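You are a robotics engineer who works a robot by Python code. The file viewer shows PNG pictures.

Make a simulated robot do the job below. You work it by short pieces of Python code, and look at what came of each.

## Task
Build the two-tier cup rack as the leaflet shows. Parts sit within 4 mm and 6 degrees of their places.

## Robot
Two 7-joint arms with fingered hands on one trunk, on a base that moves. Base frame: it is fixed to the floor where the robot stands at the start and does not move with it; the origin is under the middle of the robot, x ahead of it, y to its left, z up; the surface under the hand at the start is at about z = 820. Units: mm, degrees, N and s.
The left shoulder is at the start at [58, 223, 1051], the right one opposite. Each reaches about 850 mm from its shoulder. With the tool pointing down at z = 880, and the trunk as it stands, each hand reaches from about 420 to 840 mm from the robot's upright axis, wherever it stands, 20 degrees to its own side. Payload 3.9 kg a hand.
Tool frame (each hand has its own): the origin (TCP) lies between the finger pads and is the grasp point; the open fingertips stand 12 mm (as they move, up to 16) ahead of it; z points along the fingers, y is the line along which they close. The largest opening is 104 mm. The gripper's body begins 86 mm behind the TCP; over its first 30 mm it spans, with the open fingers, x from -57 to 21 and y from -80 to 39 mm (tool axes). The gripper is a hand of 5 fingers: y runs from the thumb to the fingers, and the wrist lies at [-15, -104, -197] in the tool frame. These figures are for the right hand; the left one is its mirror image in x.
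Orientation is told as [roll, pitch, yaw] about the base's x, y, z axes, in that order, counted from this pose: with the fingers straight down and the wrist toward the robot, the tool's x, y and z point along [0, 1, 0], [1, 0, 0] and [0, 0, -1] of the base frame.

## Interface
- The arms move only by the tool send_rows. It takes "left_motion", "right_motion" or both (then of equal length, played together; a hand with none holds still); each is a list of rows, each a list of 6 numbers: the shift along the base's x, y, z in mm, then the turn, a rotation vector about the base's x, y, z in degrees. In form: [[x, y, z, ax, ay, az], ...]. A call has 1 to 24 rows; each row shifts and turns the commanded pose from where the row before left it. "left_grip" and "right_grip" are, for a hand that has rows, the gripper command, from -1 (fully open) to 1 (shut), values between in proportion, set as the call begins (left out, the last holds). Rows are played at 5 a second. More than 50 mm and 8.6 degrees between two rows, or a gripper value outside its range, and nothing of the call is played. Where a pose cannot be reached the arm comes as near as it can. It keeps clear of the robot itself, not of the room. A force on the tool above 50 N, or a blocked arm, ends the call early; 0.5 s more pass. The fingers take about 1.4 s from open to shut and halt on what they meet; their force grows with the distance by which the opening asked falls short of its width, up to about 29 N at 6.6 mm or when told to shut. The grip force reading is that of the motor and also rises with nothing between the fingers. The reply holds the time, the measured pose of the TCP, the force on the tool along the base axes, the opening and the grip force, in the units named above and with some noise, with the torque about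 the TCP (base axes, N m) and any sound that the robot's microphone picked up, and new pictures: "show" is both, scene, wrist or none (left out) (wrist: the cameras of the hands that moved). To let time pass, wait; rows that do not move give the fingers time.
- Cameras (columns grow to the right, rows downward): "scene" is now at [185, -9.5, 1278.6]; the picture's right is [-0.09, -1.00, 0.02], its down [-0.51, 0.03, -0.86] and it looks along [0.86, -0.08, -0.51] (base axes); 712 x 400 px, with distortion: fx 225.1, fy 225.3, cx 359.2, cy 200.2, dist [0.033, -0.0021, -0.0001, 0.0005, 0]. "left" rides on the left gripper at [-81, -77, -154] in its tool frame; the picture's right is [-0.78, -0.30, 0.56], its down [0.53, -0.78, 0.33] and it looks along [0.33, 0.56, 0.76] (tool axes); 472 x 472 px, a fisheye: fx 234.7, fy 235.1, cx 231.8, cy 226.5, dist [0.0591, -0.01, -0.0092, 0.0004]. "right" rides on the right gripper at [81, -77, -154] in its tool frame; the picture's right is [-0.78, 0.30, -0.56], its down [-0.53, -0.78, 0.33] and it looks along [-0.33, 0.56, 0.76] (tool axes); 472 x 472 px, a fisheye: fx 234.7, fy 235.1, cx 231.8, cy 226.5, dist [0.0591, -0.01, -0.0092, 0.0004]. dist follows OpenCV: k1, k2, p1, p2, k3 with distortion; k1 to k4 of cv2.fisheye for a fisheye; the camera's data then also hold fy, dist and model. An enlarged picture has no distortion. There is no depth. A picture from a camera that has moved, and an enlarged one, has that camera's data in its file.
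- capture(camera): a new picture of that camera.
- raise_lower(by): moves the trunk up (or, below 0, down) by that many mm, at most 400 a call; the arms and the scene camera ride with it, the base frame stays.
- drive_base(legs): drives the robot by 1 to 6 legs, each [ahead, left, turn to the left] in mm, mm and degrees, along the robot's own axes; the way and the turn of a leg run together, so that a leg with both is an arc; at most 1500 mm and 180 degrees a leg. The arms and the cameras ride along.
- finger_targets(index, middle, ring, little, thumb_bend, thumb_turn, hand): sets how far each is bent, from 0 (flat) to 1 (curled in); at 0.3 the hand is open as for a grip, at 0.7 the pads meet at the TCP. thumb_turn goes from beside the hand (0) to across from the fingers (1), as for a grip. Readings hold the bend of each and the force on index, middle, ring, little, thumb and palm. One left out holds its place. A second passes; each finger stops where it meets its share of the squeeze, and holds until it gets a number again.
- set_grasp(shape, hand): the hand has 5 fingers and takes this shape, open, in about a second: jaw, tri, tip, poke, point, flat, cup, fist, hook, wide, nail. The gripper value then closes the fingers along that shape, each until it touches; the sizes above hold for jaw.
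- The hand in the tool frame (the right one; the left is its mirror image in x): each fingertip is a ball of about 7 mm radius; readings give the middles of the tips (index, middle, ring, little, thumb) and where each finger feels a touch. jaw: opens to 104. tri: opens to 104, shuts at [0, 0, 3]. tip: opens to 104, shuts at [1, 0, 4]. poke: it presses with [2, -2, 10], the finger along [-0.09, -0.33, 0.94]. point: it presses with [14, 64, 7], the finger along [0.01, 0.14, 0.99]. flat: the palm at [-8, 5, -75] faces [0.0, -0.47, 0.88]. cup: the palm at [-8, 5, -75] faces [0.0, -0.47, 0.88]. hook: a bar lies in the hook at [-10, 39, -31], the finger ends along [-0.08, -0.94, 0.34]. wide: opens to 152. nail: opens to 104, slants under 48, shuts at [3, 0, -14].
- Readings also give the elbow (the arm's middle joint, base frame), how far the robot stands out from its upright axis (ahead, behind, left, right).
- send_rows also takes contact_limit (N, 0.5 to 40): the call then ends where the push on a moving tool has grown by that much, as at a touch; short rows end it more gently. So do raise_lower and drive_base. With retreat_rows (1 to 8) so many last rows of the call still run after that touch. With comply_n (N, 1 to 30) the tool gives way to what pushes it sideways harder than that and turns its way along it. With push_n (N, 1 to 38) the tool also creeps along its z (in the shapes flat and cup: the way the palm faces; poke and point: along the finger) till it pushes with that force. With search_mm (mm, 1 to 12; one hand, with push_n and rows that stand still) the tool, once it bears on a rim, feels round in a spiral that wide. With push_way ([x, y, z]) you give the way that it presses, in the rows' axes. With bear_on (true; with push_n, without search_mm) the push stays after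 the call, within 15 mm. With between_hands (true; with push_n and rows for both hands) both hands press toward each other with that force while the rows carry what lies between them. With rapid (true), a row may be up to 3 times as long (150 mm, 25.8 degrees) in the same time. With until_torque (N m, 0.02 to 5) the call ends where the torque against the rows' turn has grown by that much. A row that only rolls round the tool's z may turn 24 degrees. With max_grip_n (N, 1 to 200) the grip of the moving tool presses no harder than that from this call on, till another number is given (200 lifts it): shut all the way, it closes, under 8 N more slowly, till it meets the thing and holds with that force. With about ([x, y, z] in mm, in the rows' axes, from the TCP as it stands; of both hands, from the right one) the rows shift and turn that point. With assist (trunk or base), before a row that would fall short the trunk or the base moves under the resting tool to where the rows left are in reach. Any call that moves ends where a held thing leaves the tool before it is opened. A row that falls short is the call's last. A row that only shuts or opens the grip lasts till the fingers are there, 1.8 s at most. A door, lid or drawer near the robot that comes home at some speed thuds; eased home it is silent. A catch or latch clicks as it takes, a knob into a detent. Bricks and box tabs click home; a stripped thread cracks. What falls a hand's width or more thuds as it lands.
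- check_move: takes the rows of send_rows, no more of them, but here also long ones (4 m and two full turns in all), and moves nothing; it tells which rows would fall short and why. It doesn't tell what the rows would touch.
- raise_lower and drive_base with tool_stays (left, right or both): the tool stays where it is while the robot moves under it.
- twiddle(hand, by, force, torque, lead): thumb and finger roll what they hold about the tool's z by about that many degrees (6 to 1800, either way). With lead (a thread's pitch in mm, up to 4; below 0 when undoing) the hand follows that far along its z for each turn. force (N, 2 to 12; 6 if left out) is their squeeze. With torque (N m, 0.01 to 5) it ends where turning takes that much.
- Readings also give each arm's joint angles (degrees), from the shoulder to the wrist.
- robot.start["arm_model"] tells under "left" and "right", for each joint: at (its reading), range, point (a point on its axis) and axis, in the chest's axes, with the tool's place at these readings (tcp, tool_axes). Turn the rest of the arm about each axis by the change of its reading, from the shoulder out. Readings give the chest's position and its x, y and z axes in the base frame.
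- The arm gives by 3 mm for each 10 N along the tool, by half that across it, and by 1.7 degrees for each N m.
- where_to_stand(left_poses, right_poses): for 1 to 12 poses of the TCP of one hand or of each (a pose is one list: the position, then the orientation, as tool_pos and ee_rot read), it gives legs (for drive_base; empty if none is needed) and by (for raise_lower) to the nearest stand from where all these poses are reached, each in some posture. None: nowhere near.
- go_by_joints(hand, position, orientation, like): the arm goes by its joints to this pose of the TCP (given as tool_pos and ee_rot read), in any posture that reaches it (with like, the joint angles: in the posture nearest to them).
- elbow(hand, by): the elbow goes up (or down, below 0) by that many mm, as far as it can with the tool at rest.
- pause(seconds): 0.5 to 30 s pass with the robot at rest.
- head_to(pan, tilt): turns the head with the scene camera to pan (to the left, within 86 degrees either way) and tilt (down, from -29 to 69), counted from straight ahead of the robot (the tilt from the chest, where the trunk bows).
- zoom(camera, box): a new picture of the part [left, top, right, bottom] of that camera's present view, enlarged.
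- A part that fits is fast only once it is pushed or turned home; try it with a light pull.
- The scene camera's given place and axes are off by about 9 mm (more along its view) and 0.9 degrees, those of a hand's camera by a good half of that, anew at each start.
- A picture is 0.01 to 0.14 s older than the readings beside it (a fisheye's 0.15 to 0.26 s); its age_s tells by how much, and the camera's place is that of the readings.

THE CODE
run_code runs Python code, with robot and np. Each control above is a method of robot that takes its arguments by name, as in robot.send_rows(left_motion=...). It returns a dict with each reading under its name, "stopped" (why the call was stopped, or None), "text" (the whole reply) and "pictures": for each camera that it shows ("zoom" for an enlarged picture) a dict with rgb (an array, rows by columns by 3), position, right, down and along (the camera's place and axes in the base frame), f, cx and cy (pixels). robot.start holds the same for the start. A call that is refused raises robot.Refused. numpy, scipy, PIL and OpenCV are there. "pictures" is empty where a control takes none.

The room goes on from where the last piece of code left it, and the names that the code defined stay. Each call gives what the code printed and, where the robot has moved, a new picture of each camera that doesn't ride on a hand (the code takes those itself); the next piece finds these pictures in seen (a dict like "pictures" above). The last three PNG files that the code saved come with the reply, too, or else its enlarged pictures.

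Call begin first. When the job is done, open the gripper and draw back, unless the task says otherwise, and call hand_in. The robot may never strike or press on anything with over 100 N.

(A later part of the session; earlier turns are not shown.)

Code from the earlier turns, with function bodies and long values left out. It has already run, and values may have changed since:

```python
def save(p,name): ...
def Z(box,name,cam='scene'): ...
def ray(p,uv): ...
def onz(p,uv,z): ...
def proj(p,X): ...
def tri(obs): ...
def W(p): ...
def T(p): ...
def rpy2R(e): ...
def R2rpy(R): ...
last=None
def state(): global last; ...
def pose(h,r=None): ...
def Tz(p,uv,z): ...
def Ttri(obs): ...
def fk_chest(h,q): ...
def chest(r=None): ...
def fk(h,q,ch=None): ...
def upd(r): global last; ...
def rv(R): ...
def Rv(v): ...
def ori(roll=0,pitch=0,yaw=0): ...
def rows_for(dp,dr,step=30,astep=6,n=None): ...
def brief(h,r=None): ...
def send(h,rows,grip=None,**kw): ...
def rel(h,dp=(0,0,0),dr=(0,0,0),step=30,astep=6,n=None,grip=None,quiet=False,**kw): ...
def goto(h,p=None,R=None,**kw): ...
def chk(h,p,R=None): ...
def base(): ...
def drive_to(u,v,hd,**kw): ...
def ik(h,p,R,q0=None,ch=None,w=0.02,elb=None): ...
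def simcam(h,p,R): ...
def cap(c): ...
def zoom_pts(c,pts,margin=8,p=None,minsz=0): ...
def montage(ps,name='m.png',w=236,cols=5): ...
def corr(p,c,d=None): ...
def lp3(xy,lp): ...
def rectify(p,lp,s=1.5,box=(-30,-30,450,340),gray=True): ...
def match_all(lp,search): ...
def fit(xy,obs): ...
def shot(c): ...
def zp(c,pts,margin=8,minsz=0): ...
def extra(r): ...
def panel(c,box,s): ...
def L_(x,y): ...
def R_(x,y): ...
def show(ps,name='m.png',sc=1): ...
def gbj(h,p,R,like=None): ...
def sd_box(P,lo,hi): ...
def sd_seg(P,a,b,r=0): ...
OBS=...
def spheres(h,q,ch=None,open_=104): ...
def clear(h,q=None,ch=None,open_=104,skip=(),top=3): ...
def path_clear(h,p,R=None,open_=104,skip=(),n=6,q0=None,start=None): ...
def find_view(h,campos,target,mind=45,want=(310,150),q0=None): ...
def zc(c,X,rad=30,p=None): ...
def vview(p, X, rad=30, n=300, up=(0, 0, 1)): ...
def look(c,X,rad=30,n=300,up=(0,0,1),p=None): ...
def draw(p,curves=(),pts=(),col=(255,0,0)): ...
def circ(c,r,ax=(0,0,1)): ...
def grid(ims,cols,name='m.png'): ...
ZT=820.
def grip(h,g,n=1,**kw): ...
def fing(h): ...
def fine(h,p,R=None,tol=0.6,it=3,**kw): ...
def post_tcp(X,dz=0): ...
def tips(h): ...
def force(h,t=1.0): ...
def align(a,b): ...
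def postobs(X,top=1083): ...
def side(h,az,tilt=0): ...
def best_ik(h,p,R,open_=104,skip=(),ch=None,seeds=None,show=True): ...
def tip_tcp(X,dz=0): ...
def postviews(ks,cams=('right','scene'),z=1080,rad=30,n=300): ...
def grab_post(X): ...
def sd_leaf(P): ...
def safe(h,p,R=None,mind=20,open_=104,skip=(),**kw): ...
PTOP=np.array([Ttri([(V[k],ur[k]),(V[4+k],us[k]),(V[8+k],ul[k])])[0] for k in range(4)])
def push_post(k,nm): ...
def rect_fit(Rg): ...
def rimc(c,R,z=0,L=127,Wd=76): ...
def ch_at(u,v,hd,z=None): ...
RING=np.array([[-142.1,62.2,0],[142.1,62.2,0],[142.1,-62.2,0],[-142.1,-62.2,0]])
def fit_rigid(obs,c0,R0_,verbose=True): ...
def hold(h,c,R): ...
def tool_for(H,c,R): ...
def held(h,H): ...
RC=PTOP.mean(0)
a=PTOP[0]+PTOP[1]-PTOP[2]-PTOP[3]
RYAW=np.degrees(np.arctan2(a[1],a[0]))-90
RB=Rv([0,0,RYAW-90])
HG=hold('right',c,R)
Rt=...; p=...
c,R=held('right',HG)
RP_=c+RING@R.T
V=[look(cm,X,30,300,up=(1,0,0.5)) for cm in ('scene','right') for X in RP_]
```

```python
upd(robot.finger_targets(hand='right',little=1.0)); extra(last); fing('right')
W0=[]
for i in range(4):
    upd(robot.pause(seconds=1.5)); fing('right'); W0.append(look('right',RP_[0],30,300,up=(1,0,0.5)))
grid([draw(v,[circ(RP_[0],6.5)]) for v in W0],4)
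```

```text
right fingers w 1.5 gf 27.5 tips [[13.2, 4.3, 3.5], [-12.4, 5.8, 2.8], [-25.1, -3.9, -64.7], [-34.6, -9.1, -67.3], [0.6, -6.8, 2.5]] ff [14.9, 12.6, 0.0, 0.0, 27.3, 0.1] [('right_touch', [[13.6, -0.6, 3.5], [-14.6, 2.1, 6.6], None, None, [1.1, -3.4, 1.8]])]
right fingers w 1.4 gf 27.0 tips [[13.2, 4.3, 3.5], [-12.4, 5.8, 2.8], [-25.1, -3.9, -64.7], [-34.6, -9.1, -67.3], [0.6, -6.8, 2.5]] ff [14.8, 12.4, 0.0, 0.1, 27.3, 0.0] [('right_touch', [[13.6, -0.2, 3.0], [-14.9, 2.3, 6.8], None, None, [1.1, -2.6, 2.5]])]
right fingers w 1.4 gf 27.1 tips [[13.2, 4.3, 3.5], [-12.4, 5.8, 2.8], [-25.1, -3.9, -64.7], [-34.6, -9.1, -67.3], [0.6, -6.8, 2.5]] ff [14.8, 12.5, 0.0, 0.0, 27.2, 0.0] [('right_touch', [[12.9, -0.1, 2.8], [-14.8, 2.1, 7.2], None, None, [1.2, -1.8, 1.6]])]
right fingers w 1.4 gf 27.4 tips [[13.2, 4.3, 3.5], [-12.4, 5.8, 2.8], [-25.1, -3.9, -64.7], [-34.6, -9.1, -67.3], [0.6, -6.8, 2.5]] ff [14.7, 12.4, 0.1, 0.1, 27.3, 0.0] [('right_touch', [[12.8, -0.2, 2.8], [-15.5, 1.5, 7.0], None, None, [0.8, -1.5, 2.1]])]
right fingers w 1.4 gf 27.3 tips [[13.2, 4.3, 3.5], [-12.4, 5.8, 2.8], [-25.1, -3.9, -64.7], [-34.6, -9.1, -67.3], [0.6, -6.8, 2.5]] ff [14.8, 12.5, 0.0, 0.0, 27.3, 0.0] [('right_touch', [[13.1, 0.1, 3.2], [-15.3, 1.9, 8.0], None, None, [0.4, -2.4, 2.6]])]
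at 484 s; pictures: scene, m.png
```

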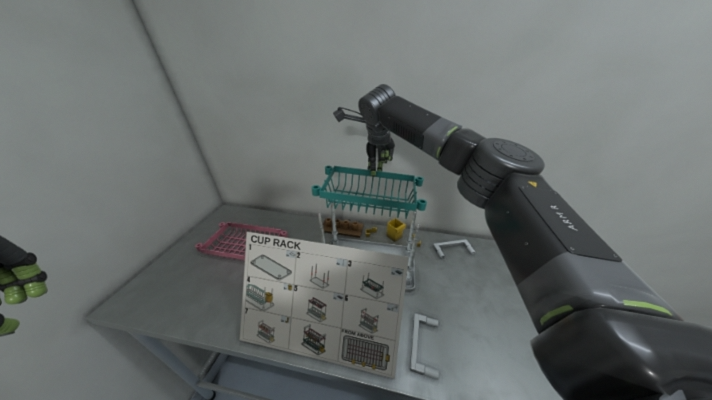

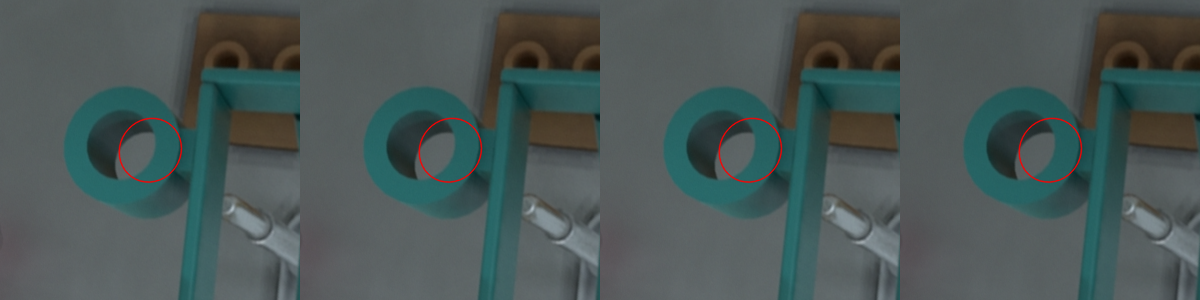

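```python
for p,e in [([150,880,1230],(0,-35,-15)),([180,850,1230],(-20,-30,-15)),([130,900,1200],(-20,-35,-25))]:
    R_=ori(*e); c_=simcam('left',np.array(p,float),R_); print(p,e,T(c_['position']),proj(c_,W(PTOP)).round().tolist()); path_clear('left',p,R_,30)
```

```text
[150, 880, 1230] (0, -35, -15) [ -17.2  840.9 1312. ] [[379.0, 201.0], [339.0, 190.0], [412.0, 121.0], [453.0, 119.0]]
  plan left err 0.0 [(141, 'leaf', 'thumb'), (275, 'sFL', 'index'), (310, 'lwall', 'wrist')] q [ 76  39 -55  80  98 -44 -24]
[180, 850, 1230] (-20, -30, -15) [  26.2  866.9 1340.8] [[335.0, 242.0], [293.0, 221.0], [372.0, 169.0], [413.0, 177.0]]
  plan left err 0.0 [(126, 'leaf', 'thumb'), (242, 'sFL', 'index'), (280, 'lwall', 'wrist')] q [ 79  24 -48  55 109 -64 -32]
[130, 900, 1200] (-20, -35, -25) [ -26.7  947.2 1297.1] [[312.0, 220.0], [273.0, 214.0], [337.0, 169.0], [373.0, 168.0]]
  plan left err 0.0 [(137, 'leaf', 'index'), (202, 'lwall', 'wrist'), (285, 'sFL', 'index')] q [ 78  26 -45  40 122 -79 -54]
at 484 s; pictures: none, as the robot has not moved
```

```python
safe('left',[170,860,1230],ori(-20,-30,-15),open_=30); state()
c,R=held('right',HG); RP_=c+RING@R.T
V=[look(cm,X,25,300,up=(1,0,0.5) if cm=='right' else (0,0,1)) for cm in ('scene','left','right') for X in RP_]
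grid([draw(v,[circ(RP_[k%4],6.5)]) for k,v in enumerate(V)],4)
```

```text
plan left err 0.0 [(131, 'leaf', 'thumb'), (253, 'sFL', 'index'), (270, 'lwall', 'wrist')] q [ 79  26 -48  55 110 -65 -32]
left pos [ 170.1  859.8 1227.9] rpy [-20.4 -30.  -14.8] F [-0.2  1.5  0.1] w 31.9 gf 0.1 elb [-254.5  886.6 1229.1] q [ 79  27 -50  57 112 -64 -32]
at 487 s; pictures: scene, m.png
```

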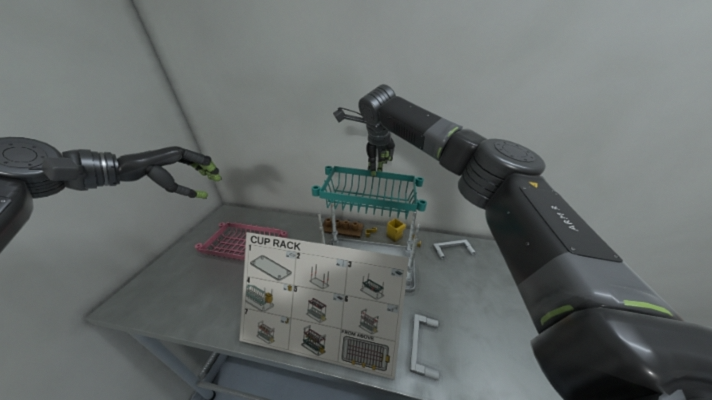

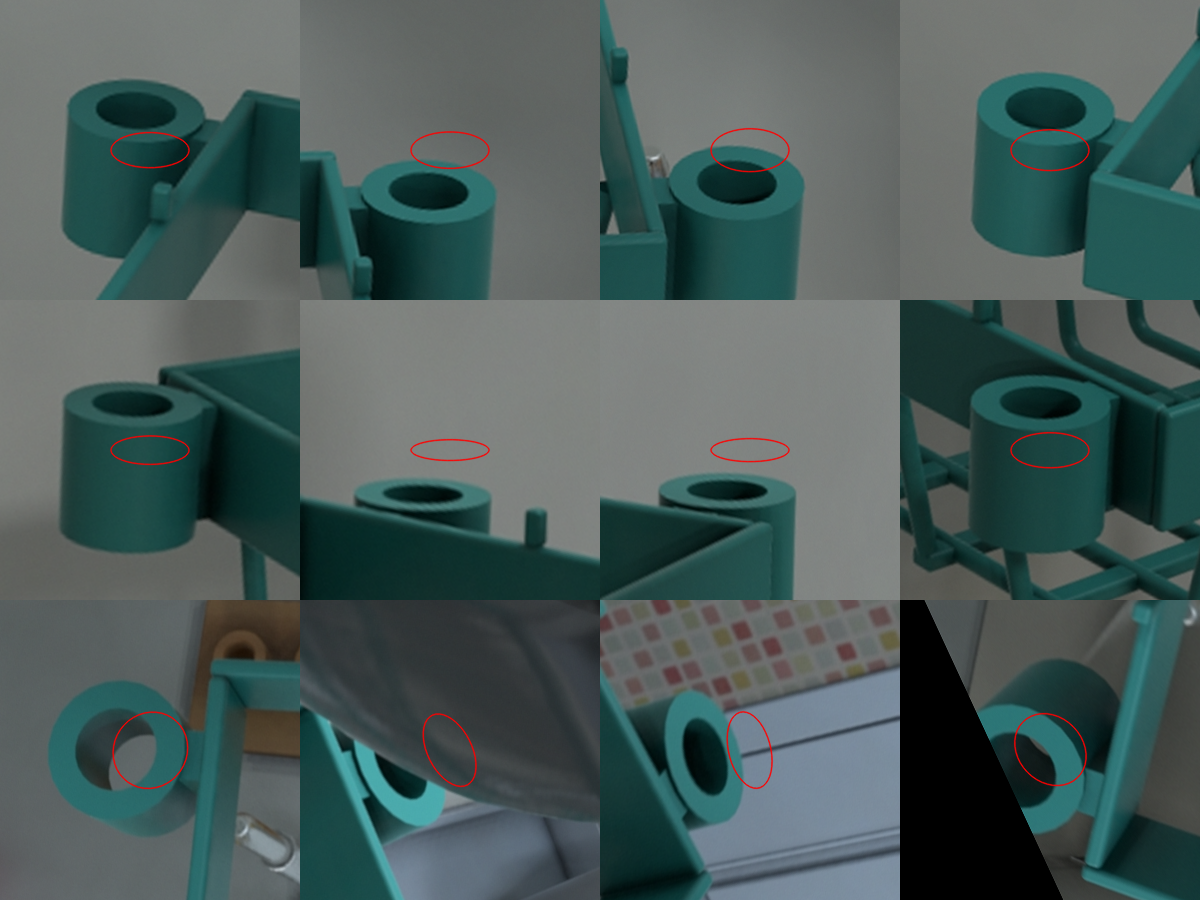

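```python
uv=[(135,110),(128,191),(137,182),(145,108),(132,103),(122,193),(127,190),(140,102),(116,149),None,(105,157),None]
c,R=fit_rigid([(V[k],RING[k%4],uv[k]) for k in range(12) if uv[k]],c,R)
HG=hold('right',c,R); print(HG[0])
safe('right',*tool_for(HG,[RC[0],RC[1],1160],RB),open_=3,step=8,astep=1.5)
safe('right',*tool_for(HG,[RC[0],RC[1],1116],RB),open_=3,step=6,contact_limit=3); state(); fing('right')
def ringviews(z=1095,rad=30,cams=('scene','left')):
    return [look(cm,[X[0],X[1],z],rad,300) for cm in cams for X in PTOP]
V=ringviews()
c,R=held('right',HG); RP_=(c+RING@R.T)[[3,0,1,2]]; print(RP_-PTOP)
grid([draw(v,[circ(RP_[k%4],6.5)],[PTOP[k%4]]) for k,v in enumerate(V)],4)
```

```text
fit [ 358.   518.9 1166.1] rpy [ -0.5   3.2 -88. ] res [-0.6 -0.8 -0.  -0.8 -0.2 -0.5 -0.9 -0.6  0.7  0.9  0.7  0.8  0.8  0.4  0.8  0.6  0.2 -1.1 -0.3 -0.8]
[ -1.  -79.7   7.8]
  plan right err 0.0 [(116, 'sBR', 'ring'), (121, 'wall', 'palm'), (142, 'sBL', 'index')] q [ 97  33 -84  50  65 -88  53]
right pos [ 432.3  518.4 1152.4] rpy [-3.9 10.6 -1.9] F [ 0.8 -0.2 -1.3] w 1.4 gf 26.6 elb [ 180.1  286.6 1312.3] q [ 97  33 -84  52  65 -89  54] 
  plan right err 0.0 [(93, 'sBR', 'little'), (124, 'wall', 'palm'), (129, 'sBL', 'index')] q [ 93  34 -85  53  64 -85  56]
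right pos [ 435.5  515.  1109.8] rpy [-3.9 10.6 -2.1] F [-0.1 -0.5 -1.1] w 1.5 gf 26.9 elb [ 181.4  277.9 1288.4] q [ 92  34 -84  54  63 -86  56] 
right fingers w 1.5 gf 27.2 tips [[13.2, 4.3, 3.5], [-12.4, 5.8, 2.8], [-25.1, -3.9, -64.7], [-34.6, -9.1, -67.3], [0.6, -6.8, 2.5]] ff [15.0, 12.0, 0.0, 0.1, 27.0, 0.0] [('right_touch', [[13.1, 0.8, 3.2], [-14.8, 2.0, 6.7], None, None, [1.5, -2.3, 2.3]])]
[[-0.4 -1.1 32.9]
 [ 0.5 -1.6 32.4]
 [ 0.2 -1.8 30.7]
 [-0.2 -1.7 30.5]]
at 491 s; pictures: scene, m.png
```

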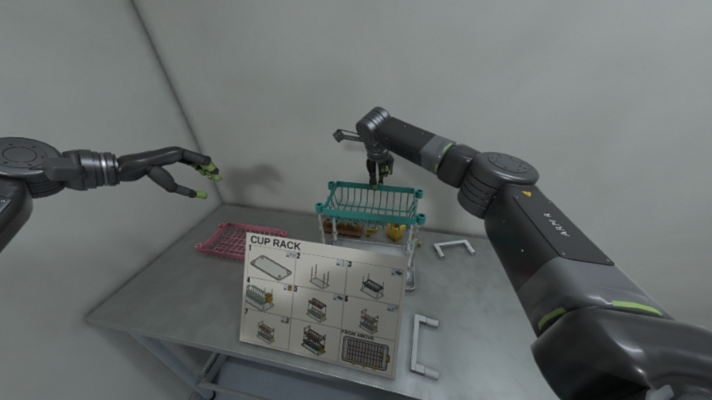

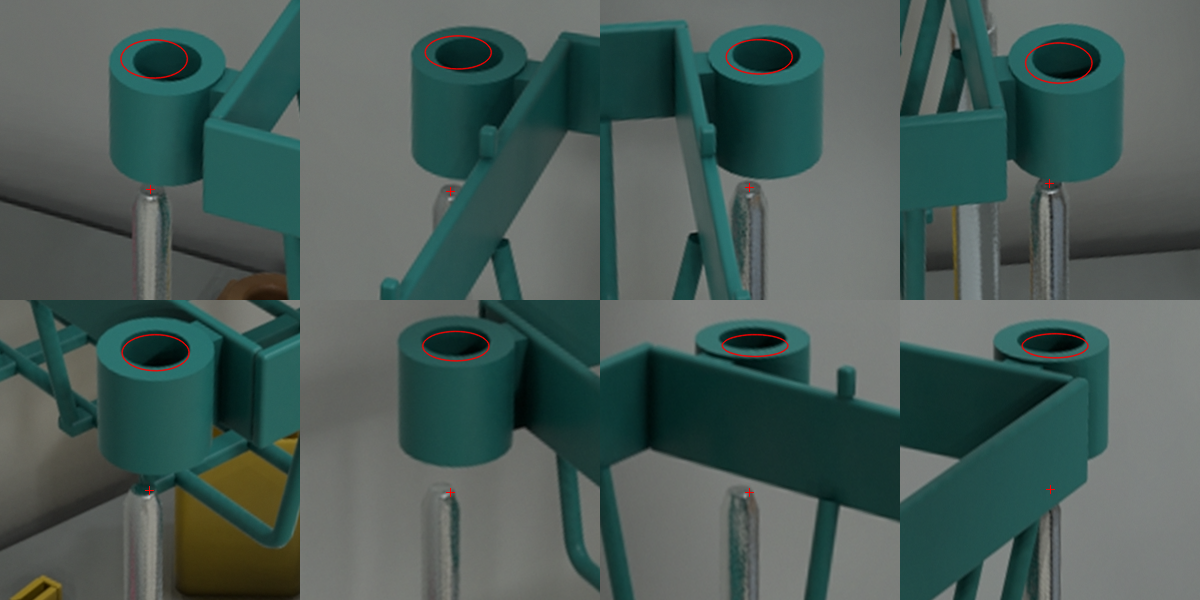

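```python
rel('right',[0,3.3,-6],step=3); state()
V=ringviews(1090,25)
grid(V,4)
```

```text
right pos [ 436.1  519.7 1103.2] rpy [-3.8 10.7 -2. ] F [-0.1 -0.4 -1.7] w 1.5 gf 27.1 elb [ 181.1  282.2 1284.6] q [ 92  34 -84  53  63 -85  56]
at 493 s; pictures: scene, m.png
```

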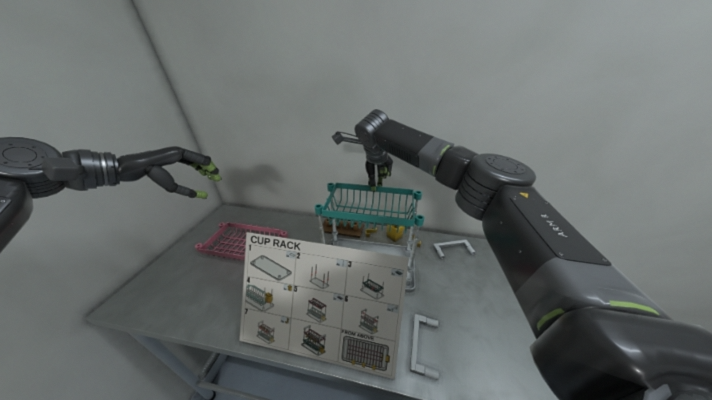

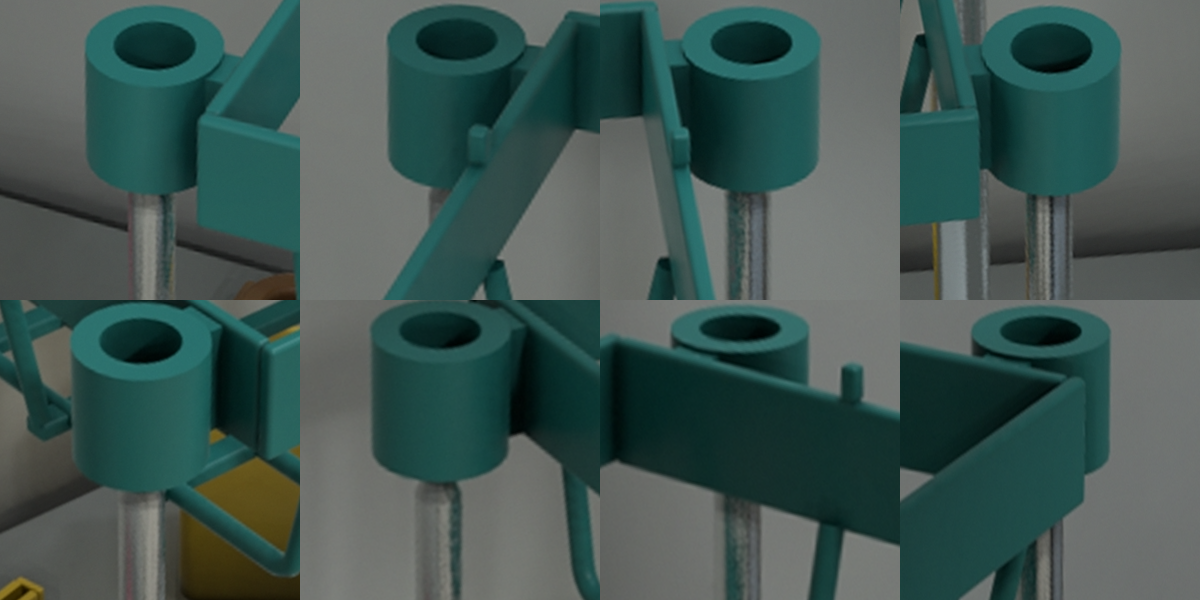

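```python
rel('right',[0,0,-48],step=4,contact_limit=3); state()
V=ringviews(1045,25)
grid(V,4)
```

```text
right pos [ 436.2  519.3 1054.5] rpy [-3.8 10.7 -2. ] F [ 0.9  0.  -1.8] w 1.5 gf 27.1 elb [ 180.4  277.9 1265.5] q [ 87  34 -85  54  62 -80  58]
at 496 s; pictures: scene, m.png
```

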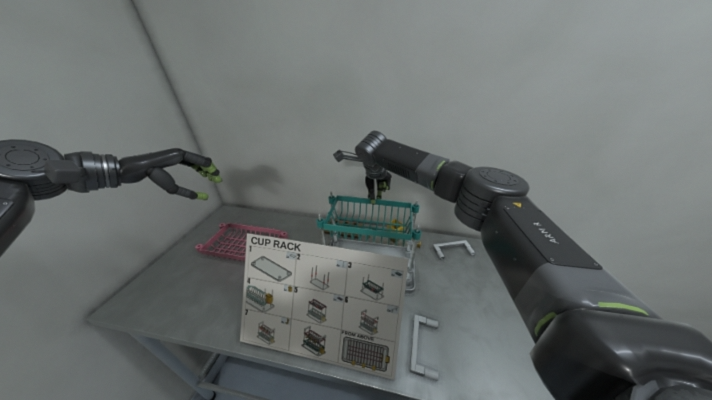

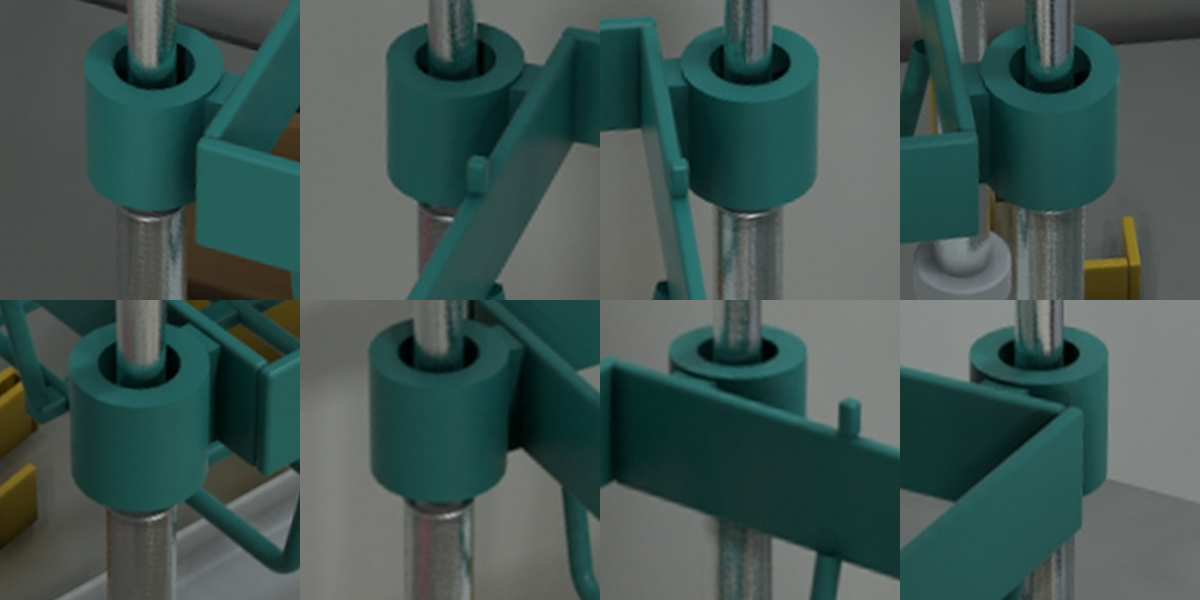

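```python
r=rel('right',[0,0.3,-30],step=3,contact_limit=3); print(clear('right',open_=3))
if not r['stopped']:
    p=pose('right')[0]
    r=safe('right',p-[0,0,55],None,open_=3,step=5,contact_limit=3); print(clear('right',open_=3))
    p=pose('right')[0]; path_clear('right',[p[0],p[1],908],None,3)
state()
V=ringviews(975,40); grid(V,4)
```

```text
right pos [ 437.2  518.2 1025.1] rpy [-3.8 10.7 -2. ] F [ 0.1  0.  -0.9] w 1.5 gf 26.9 elb [ 178.9  279.8 1248.2] q [ 84  34 -85  53  60 -78  59] 
[(83, 'sBR', 'little'), (91, 'sBL', 'cam'), (109, 'sFR', 'fore')]
  plan right err 0.0 [(44, 'sBL', 'cam'), (71, 'sFR', 'fore'), (81, 'sBR', 'palm')] q [ 79  32 -86  48  59 -71  59]
right pos [435.1 516.7 969.7] rpy [-4.  10.7 -2. ] F [ 0.5  1.  -1.6] w 1.8 gf 26.6 elb [ 177.5  283.  1222.8] q [ 79  33 -85  51  58 -72  60] 
[(48, 'sBL', 'cam'), (70, 'sFR', 'fore'), (80, 'sBR', 'palm')]
  plan right err 0.0 [(25, 'sBL', 'cam'), (31, 'sFR', 'fore'), (38, 'cup', 'ring')] q [ 73  29 -85  42  57 -65  59]
at 502 s; pictures: scene, m.png
```

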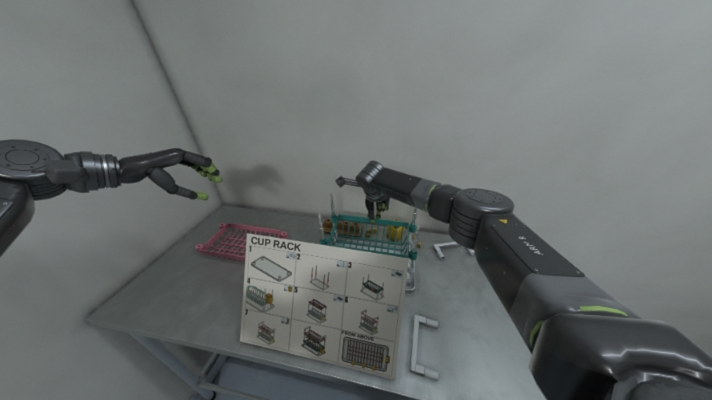

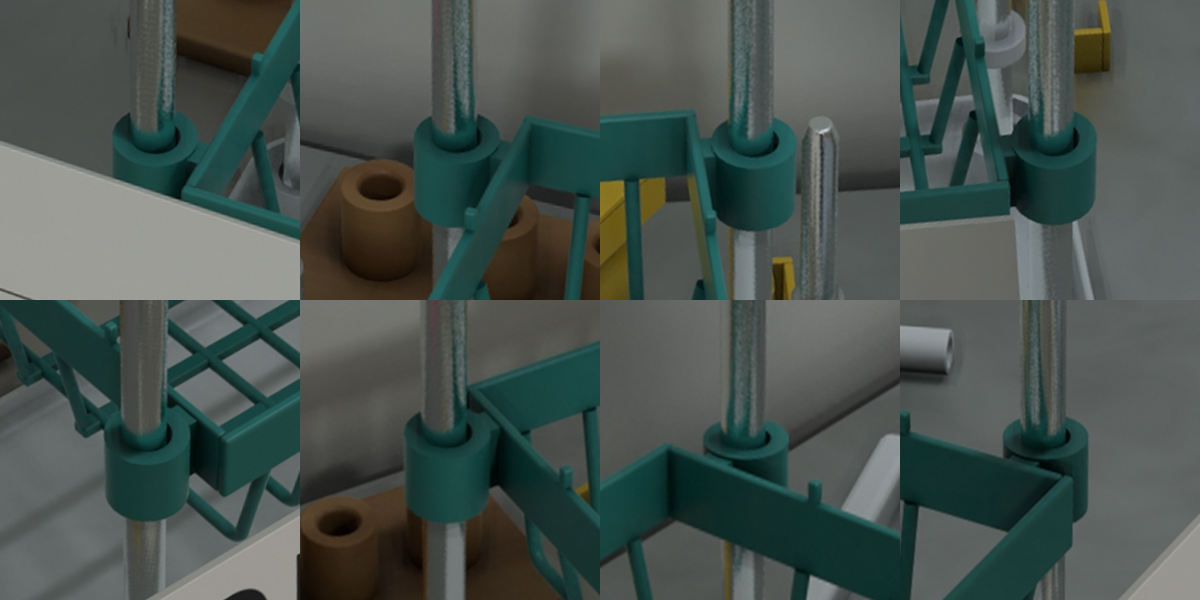

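```python
r=rel('right',[0,1.5,-45],step=5,contact_limit=3); print(clear('right',open_=3))
if not r['stopped']: r=rel('right',[0,0,-18],step=2,contact_limit=5)
print(force('right')); fing('right')
V=[look(cm,[X[0],X[1],905],35,300) for cm in ('scene','left') for X in PTOP]; grid(V,4)
```

```text
right pos [437.  520.  925.3] rpy [-3.8 10.7 -2. ] F [ 0.2 -0.7 -0.8] w 2.1 gf 26.4 elb [ 169.   300.6 1201.2] q [ 75  30 -84  45  57 -67  60] 
[(25, 'sBL', 'cam'), (42, 'sFR', 'fore'), (51, 'cup', 'ring')]
  >> stopped in row 9 (right hand): the force on the tool changed by as much as was asked; the commanded pose now lies on the row's line, as far along as the tool got
right pos [437.7 520.  913.3] rpy [-4.  10.4 -2.1] F [-0.8  0.2 -0.6] w 2.2 gf 27.5 elb [ 167.   302.6 1200.8] q [ 74  29 -86  43  58 -66  60] STOP:stopped in row 9 (right hand): the force on the tool changed by as much as was asked; the commanded pose now lies on the row's line, as far along as the tool got
[-0.2  0.7  1.1]
right fingers w 2.2 gf 27.4 tips [[13.2, 4.3, 3.5], [-12.4, 5.8, 2.8], [-25.1, -3.9, -64.7], [-34.6, -9.1, -67.3], [0.6, -6.8, 2.5]] ff [14.6, 12.8, 0.0, 0.0, 26.9, 0.1] [('right_touch', [[12.6, -0.4, 2.8], [-14.6, 2.0, 7.0], None, None, [-0.1, -2.0, 1.9]])]
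at 508 s; pictures: scene, m.png
```

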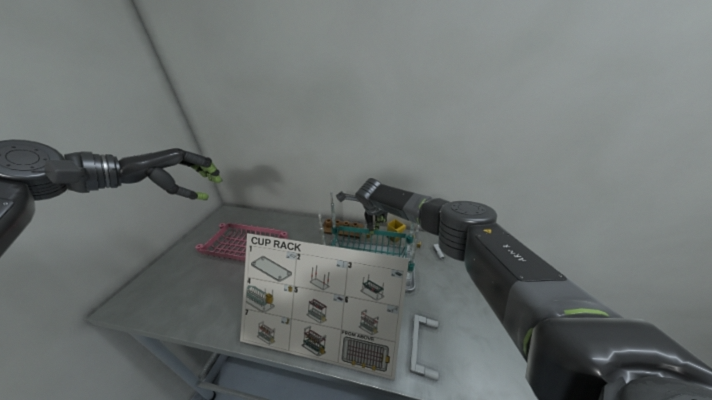

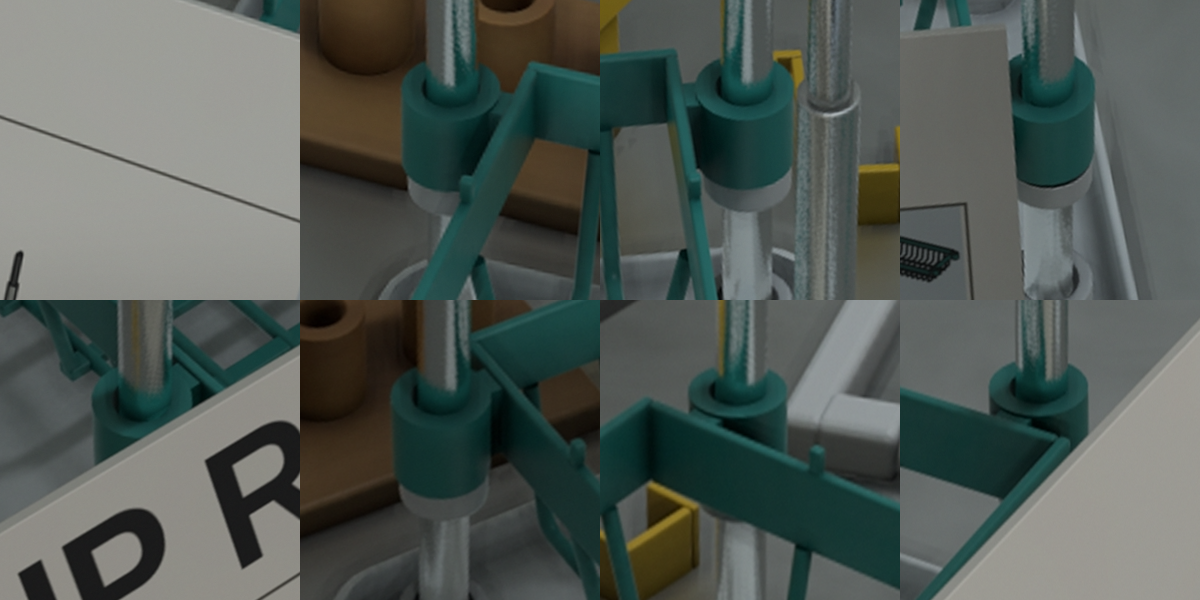

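```python
for i in range(3):
    r=rel('right',[0,0,-1.5],step=2)
    if 'heard' in r['text'] or (np.array(r['right_force'])[2]>10): break
print(force('right'))
rel('right',[0,0,2],step=2)
grip('right',0.3); fing('right'); brief('right')
p=pose('right')[0]; safe('right',p+[0,0,70],None,open_=40,step=10,contact_limit=4)
safe('right',[400,500,1130],ori(0,0,0),open_=40,step=25); state()
V=[look(cm,[X[0],X[1],905],35,300,up=(0,0,1) if cm=='scene' else (1,0,0.5)) for cm in ('scene','right') for X in PTOP]; grid(V,4)
```

```text
right pos [437.6 519.8 913.1] rpy [-3.9 10.4 -2.1] F [0.8 0.2 2.6] w 2.2 gf 27.6 elb [ 168.   300.3 1198.2] q [ 74  29 -86  44  58 -66  60] 
right pos [437.6 519.8 913. ] rpy [-3.9 10.4 -2.1] F [0.8 0.6 4.4] w 2.2 gf 27.3 elb [ 166.5  303.  1199. ] q [ 74  29 -86  43  58 -65  60] 
right pos [437.8 519.8 912.8] rpy [-4.  10.4 -2.1] F [ 0.2 -0.9  7.5] w 2.2 gf 27.5 elb [ 166.3  303.6 1194.6] q [ 74  29 -86  43  58 -65  60] 
[ 0.6 -0.5  7.8]
right pos [437.7 519.8 912.8] rpy [-4.  10.5 -2.1] F [-0.8  0.5  5.7] w 2.2 gf 28.1 elb [ 166.3  303.6 1194.6] q [ 74  29 -86  43  58 -65  60] 
right tri w 37.0 gf 0.0 tips [[8.3, 25.4, 3.7], [-8.7, 24.6, 3.5], [-24.6, -6.9, -55.5], [-36.2, -9.4, -62.2], [0.4, -28.1, 3.2]] ff [0.1, 0.0, 0.0, 0.0, 0.1, 0.0] []
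right pos [435.2 520.2 911.2] rpy [-4.  10.4 -2. ] F [ 0.5 -0.2  0.4] w 37.0 gf 0.0 elb [ 166.5  302.5 1199.2] q [ 74  29 -86  44  58 -65  60] 
  plan right err 0.0 [(22, 'sBL', 'cam'), (36, 'cup', 'ring'), (41, 'sFR', 'fore')] q [ 80  32 -85  50  59 -73  60]
right pos [435.4 519.6 981.1] rpy [-4.  10.4 -2. ] F [-0.   0.2 -1.1] w 37.0 gf 0.2 elb [ 178.9  283.  1227.3] q [ 79  33 -84  51  58 -74  60] 
  plan right err 0.0 [(72, 'sBR', 'little'), (77, 'sBL', 'cam'), (91, 'sFR', 'fore')] q [ 90  47 -81  82  54 -86  70]
right pos [ 401.9  499.9 1129.9] rpy [-0.4  0.1 -0.4] F [-0.4 -0.5 -0.7] w 37.0 gf 0.1 elb [ 178.5  209.3 1277. ] q [ 89  46 -79  82  53 -88  69]
at 518 s; pictures: scene, m.png
```

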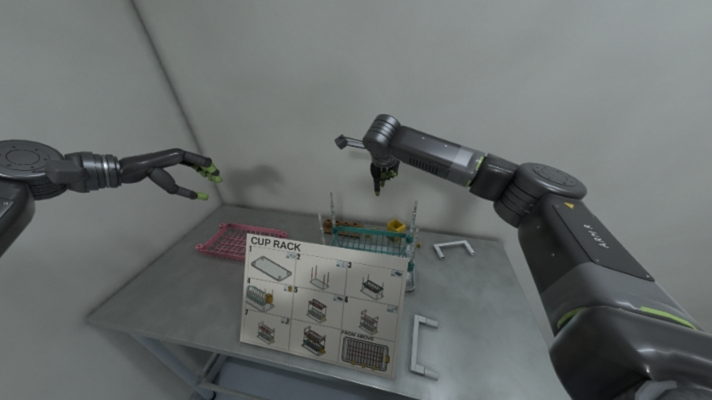

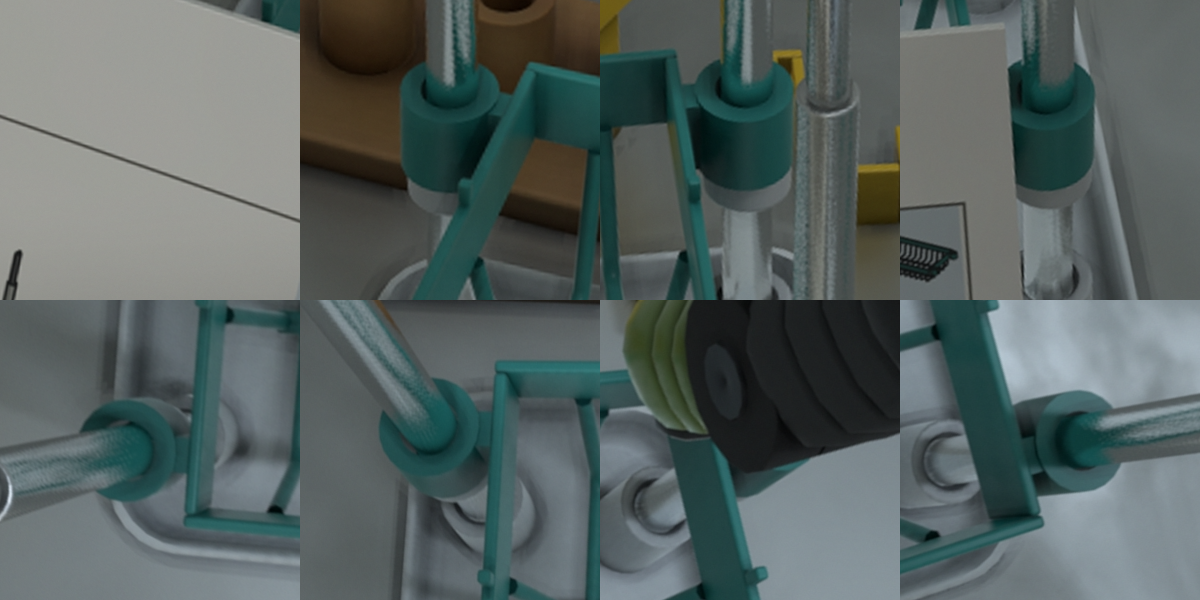

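```python
OBS['green']=lambda P:sd_box(P,[275,385,855],[436,652,922])
safe('right',[440,330,1140],ori(0,0,20),open_=40); state()
CU=np.array([515,425,870.])
V=[look('right',CU,60,500,up=(1,0,0.5)),look('scene',CU,60,500),look('left',CU,60,500)]
grid(V,3)
```

```text
plan right err 0.0 [(41, 'sBR', 'thumb'), (99, 'sFR', 'thumb'), (113, 'wall', 'knuck')] q [ 87  72 -74  84  70 -69  30]
right pos [ 438.7  331.2 1140.1] rpy [ 0.5  0.  20.2] F [-0.3 -0.1 -0.2] w 37.0 gf 0.0 elb [ 132.4   70.  1273.2] q [ 84  72 -71  84  70 -70  30]
at 520 s; pictures: scene, m.png
```

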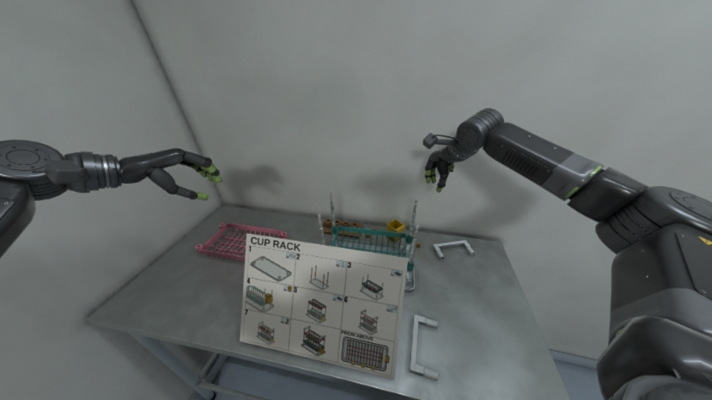

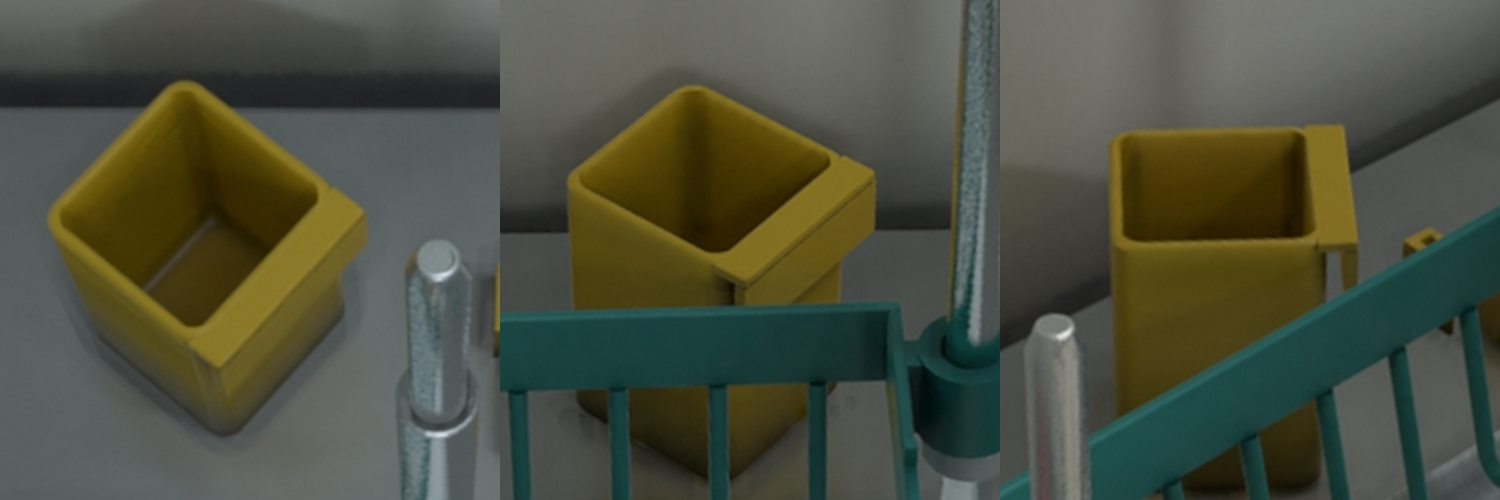

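```python
A,e=Ttri([(V[0],(219,367)),(V[1],(245,284)),(V[2],(357,245))]); print(A,e)
B,e=Ttri([(V[0],(364,212)),(V[1],(374,172)),(V[2],(343,125))]); print(B,e,np.linalg.norm(A-B))
A2,e=Ttri([(V[0],(190,343)),(V[1],(212,263)),(V[2],(318,243))]); print(A2,e,np.linalg.norm(A-A2))
D,e=Ttri([(V[0],(42,219)),(V[1],(63,182)),(V[2],(113,249))]); print(D,e,np.linalg.norm(A-D))
t=(A-B); t[2]=0; t/=np.linalg.norm(t); nl=np.cross([0,0,1],t); print(t*100,nl*100,np.degrees(np.arctan2(nl[1],nl[0])))
# cup frame: x toward lip, origin at centre of the top of the body
cR=np.c_[nl,np.cross([0,0,1],nl),[0,0,1]]; cc=(A+B)/2-nl*33.5
def cupc(c,R):
    sq=lambda z:np.array([[24,24,z],[24,-24,z],[-24,-24,z],[-24,24,z],[24,24,z]])
    lip=np.array([[24,24,0],[33.5,24,0],[33.5,-24,0],[24,-24,0]]); lip2=np.array([[33.5,24,0],[33.5,24,-17],[33.5,-24,-17],[33.5,-24,0]])
    return [c+a@R.T for a in (sq(0),sq(-70),lip,lip2)]
print(cc)
grid([draw(v,cupc(cc,cR)) for v in V],3)
```

```text
[476.3 427.3 893.3] [1.0, 0.8, 0.8]
[513.9 396.2 894.4] [0.6, 0.8, 0.6] 48.79498419539488
[481.7 434.4 894.5] [0.4, 0.8, 0.9] 9.010776723692615
[512.  469.9 893.7] [1.0, 1.1, 0.8] 55.629821176561826
[-77.1  63.7   0. ] [-63.7 -77.1   0. ] -129.54769215966238
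[516.4 437.6 893.8]
at 520 s; pictures: m.png
```

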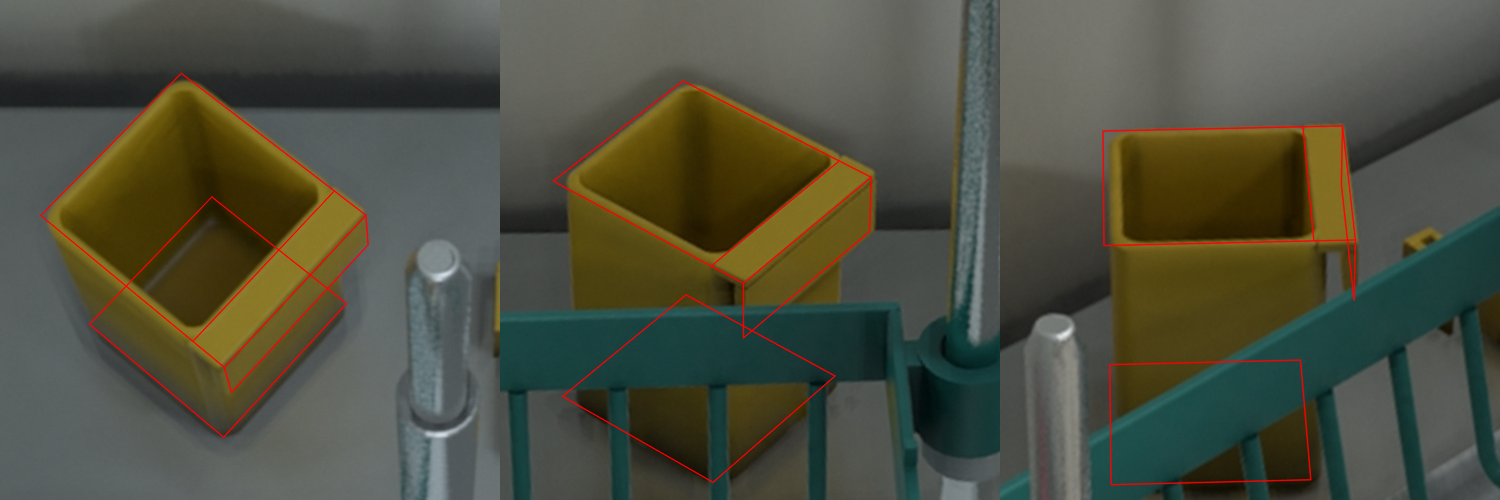

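```python
cc=(A+B)/2-nl*31.7
HA=np.array([522,552,832.]); HB=np.array([499,362,832.])
Va=[look('right',HA,40,400,up=(1,0,0.5)),look('scene',HA,40,400),look('left',HA,40,400)]
safe('right',[450,200,1100],ori(0,0,20),open_=40); state()
Vb=[look('right',HB,40,400,up=(1,0,0.5)),look('scene',HB,40,400),look('right',HA,40,400,up=(1,0,0.5))]
grid(Va+Vb,3)
```

```text
plan right err 0.0 [(70, 'sBR', 'index'), (103, 'wall', 'knuck'), (134, 'sFR', 'thumb')] q [ 78  85 -73  79  80 -59  13]
right pos [ 451.   201.1 1100.9] rpy [ 0.   0.  20.2] F [ 0.4  0.2 -0.4] w 37.0 gf 0.1 elb [  88.3   11.5 1268. ] q [ 77  85 -70  79  80 -60  12]
at 523 s; pictures: scene, m.png
```

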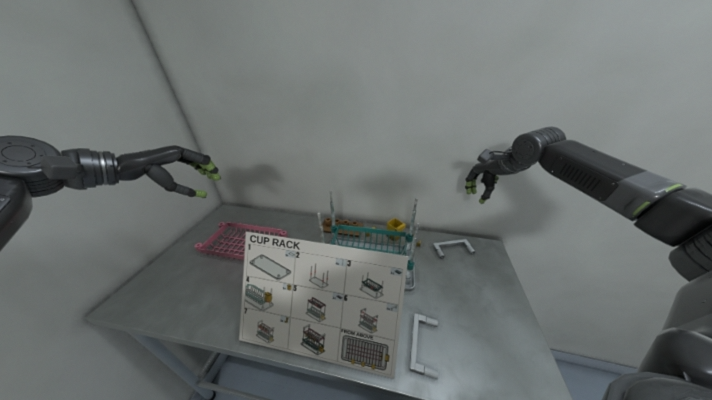

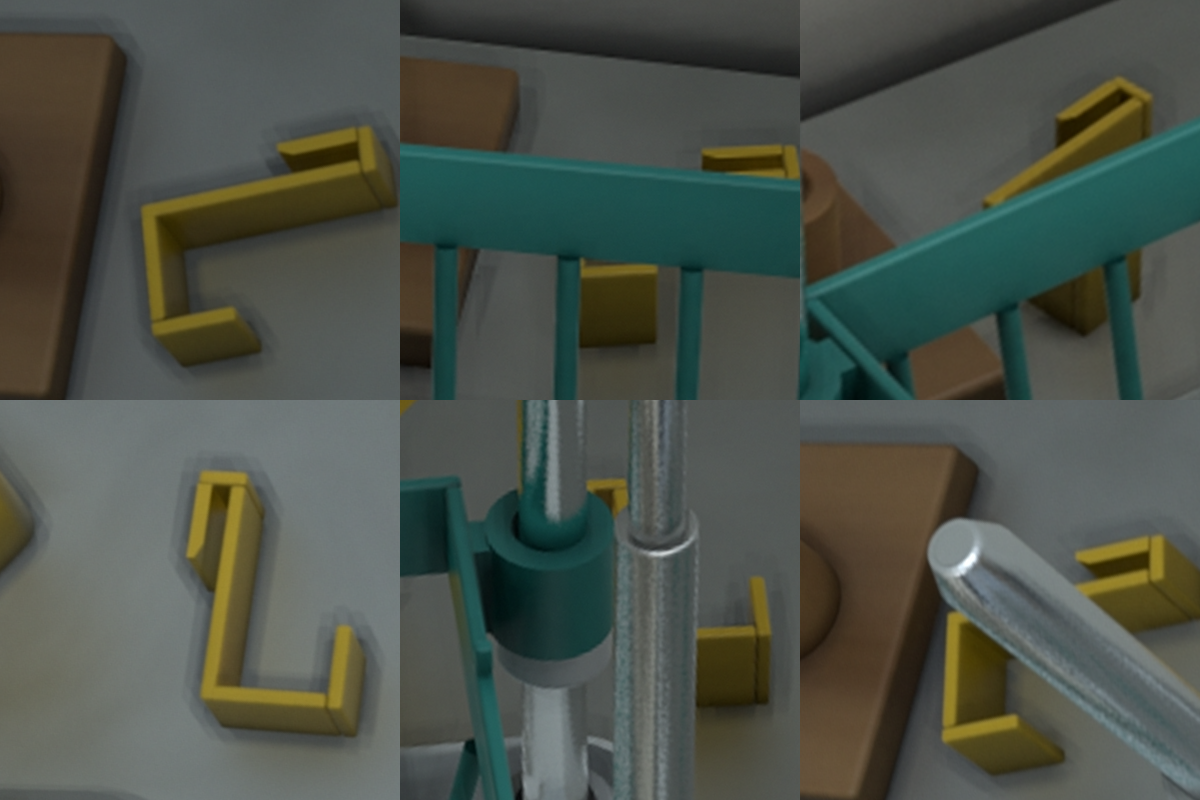

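```python
HP=np.array([[0,0],[46,0],[46,3],[3,3],[3,24.5],[16,24.5],[16,27.5],[0,27.5],[0,0]],float)
HC=np.array([[46,0],[46,-6.6],[28,-6.6],[31,-3.8],[43,-3.8],[43,0]],float)
def hookc(o,R,zs=(-10,10)):
    return [o+np.c_[P,np.full(len(P),z)]@R.T for P in (HP,HC) for z in zs]
def hook_flat(v,uvs,ms,ztop=842,chir=-1):
    P=Tz(v,uvs,ztop)[:,:2]; M=np.array(ms,float)*[1,chir]
    Pc,Mc=P.mean(0),M.mean(0); H=(M-Mc).T@(P-Pc); a=np.arctan2(H[0,1]-H[1,0],H[0,0]+H[1,1])
    R2=np.array([[np.cos(a),-np.sin(a)],[np.sin(a),np.cos(a)]]); o=Pc-R2@Mc
    print('hook',o,'az',round(np.degrees(a),1),'res',np.linalg.norm(M@R2.T+o-P,axis=1))
    R=Rv([0,0,np.degrees(a)])@np.diag([1,chir,chir]); return np.r_[o,ztop-10],R
MS=[(0,0),(46,-6.6),(0,27.5),(16,27.5)]
hA=hook_flat(Va[0],[(142,206),(372,126),(152,336),(238,319)],MS)
hB=hook_flat(Vb[0],[(201,298),(201,71),(342,307),(353,226)],MS)
grid([draw(Va[0],hookc(*hA)),draw(Va[2],hookc(*hA)),draw(Vb[0],hookc(*hB)),draw(Vb[1],hookc(*hB))],4)
OBS['holder']=lambda P:sd_box(P,[488,583,ZT],[556,748,862])
OBS['cup']=lambda P:sd_seg(P,[cc[0],cc[1],840],[cc[0],cc[1],875],34)
def tilt_y(R,t): return R@Rv([0,t,0])
SE=[last['right_joint angles'],[80,60,-80,70,55,-70,110]]
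for b in [(-287,420,60),(-287,420,72),(-287,480,65),(-287,330,65)]:
    ch=ch_at(*b); print(b)
    print('  cup',best_ik('right',cc-[0,0,10],ori(0,0,-39.5),70,('cup','table'),ch,SE,False)[:1])
    print('  hA',best_ik('right',hA[0]+hA[1]@[37,-1.8,0],ori(0,0,10),25,('cup','table'),ch,SE,False)[:1])
    print('  hB',best_ik('right',hB[0]+hB[1]@[37,-1.8,0],tilt_y(ori(0,0,84),-25),25,('cup','table'),ch,SE,False)[:1])
print(tilt_y(ori(0,0,84),-25)[:,2])
```

```text
hook [516.4 559.4] az -76.3 res [0.7 1.  0.8 0.5]
hook [475.7 356.8] az -1.9 res [0.5 0.8 0.3 0.2]
(-287, 420, 60)
  cup [([(14, 'sFR', 'fore'), (25, 'sBR', 'fore')], [65, 65, -90, 56, 54, -71, 105], [233.0, 292.0, 1205.0])]
  hA [([(-16, 'sFR', 'fore'), (19, 'green', 'flange')], [60, 59, -91, 46, 60, -35, 62], [227.0, 317.0, 1177.0])]
  hB [([(18, 'green', 'palm'), (25, 'sBR', 'palm')], [61, 80, -118, 53, 24, 25, 40], [220.0, 207.0, 1226.0])]
(-287, 420, 72)
  cup [([(28, 'sBR', 'fore'), (31, 'green', 'thumb2')], [61, 84, -96, 67, 60, -65, 112], [252.0, 301.0, 1242.0])]
  hA [([(9, 'sFR', 'fore'), (19, 'green', 'flange')], [55, 78, -98, 59, 58, -29, 77], [253.0, 328.0, 1217.0])]
  hB [([(18, 'green', 'palm'), (25, 'sBR', 'palm')], [36, 91, -112, 58, 57, 33, 18], [243.0, 259.0, 1254.0])]
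(-287, 480, 65)
  cup [([(31, 'green', 'thumb2'), (31, 'sBR', 'fore')], [62, 81, -94, 67, 58, -64, 109], [237.0, 310.0, 1236.0])]
  hA [([(5, 'sFR', 'fore'), (19, 'green', 'flange')], [57, 75, -97, 59, 59, -28, 71], [239.0, 337.0, 1211.0])]
  hB [([(18, 'green', 'palm'), (25, 'sBR', 'palm')], [38, 87, -108, 51, 43, 36, 26], [224.0, 269.0, 1237.0])]
(-287, 330, 65)
  cup [([(10, 'sFR', 'fore'), (22, 'sBR', 'fore')], [66, 59, -88, 47, 55, -73, 105], [238.0, 282.0, 1195.0])]
  hA [([(-25, 'sFR', 'fore'), (19, 'green', 'flange')], [60, 52, -86, 35, 61, -37, 59], [223.0, 310.0, 1162.0])]
  hB [([(18, 'green', 'palm'), (25, 'sBR', 'palm')], [-4, 72, -18, 58, 119, -23, -83], [206.0, 120.0, 1161.0])]
[ 0.4 -0.  -0.9]
at 523 s; pictures: m.png
```

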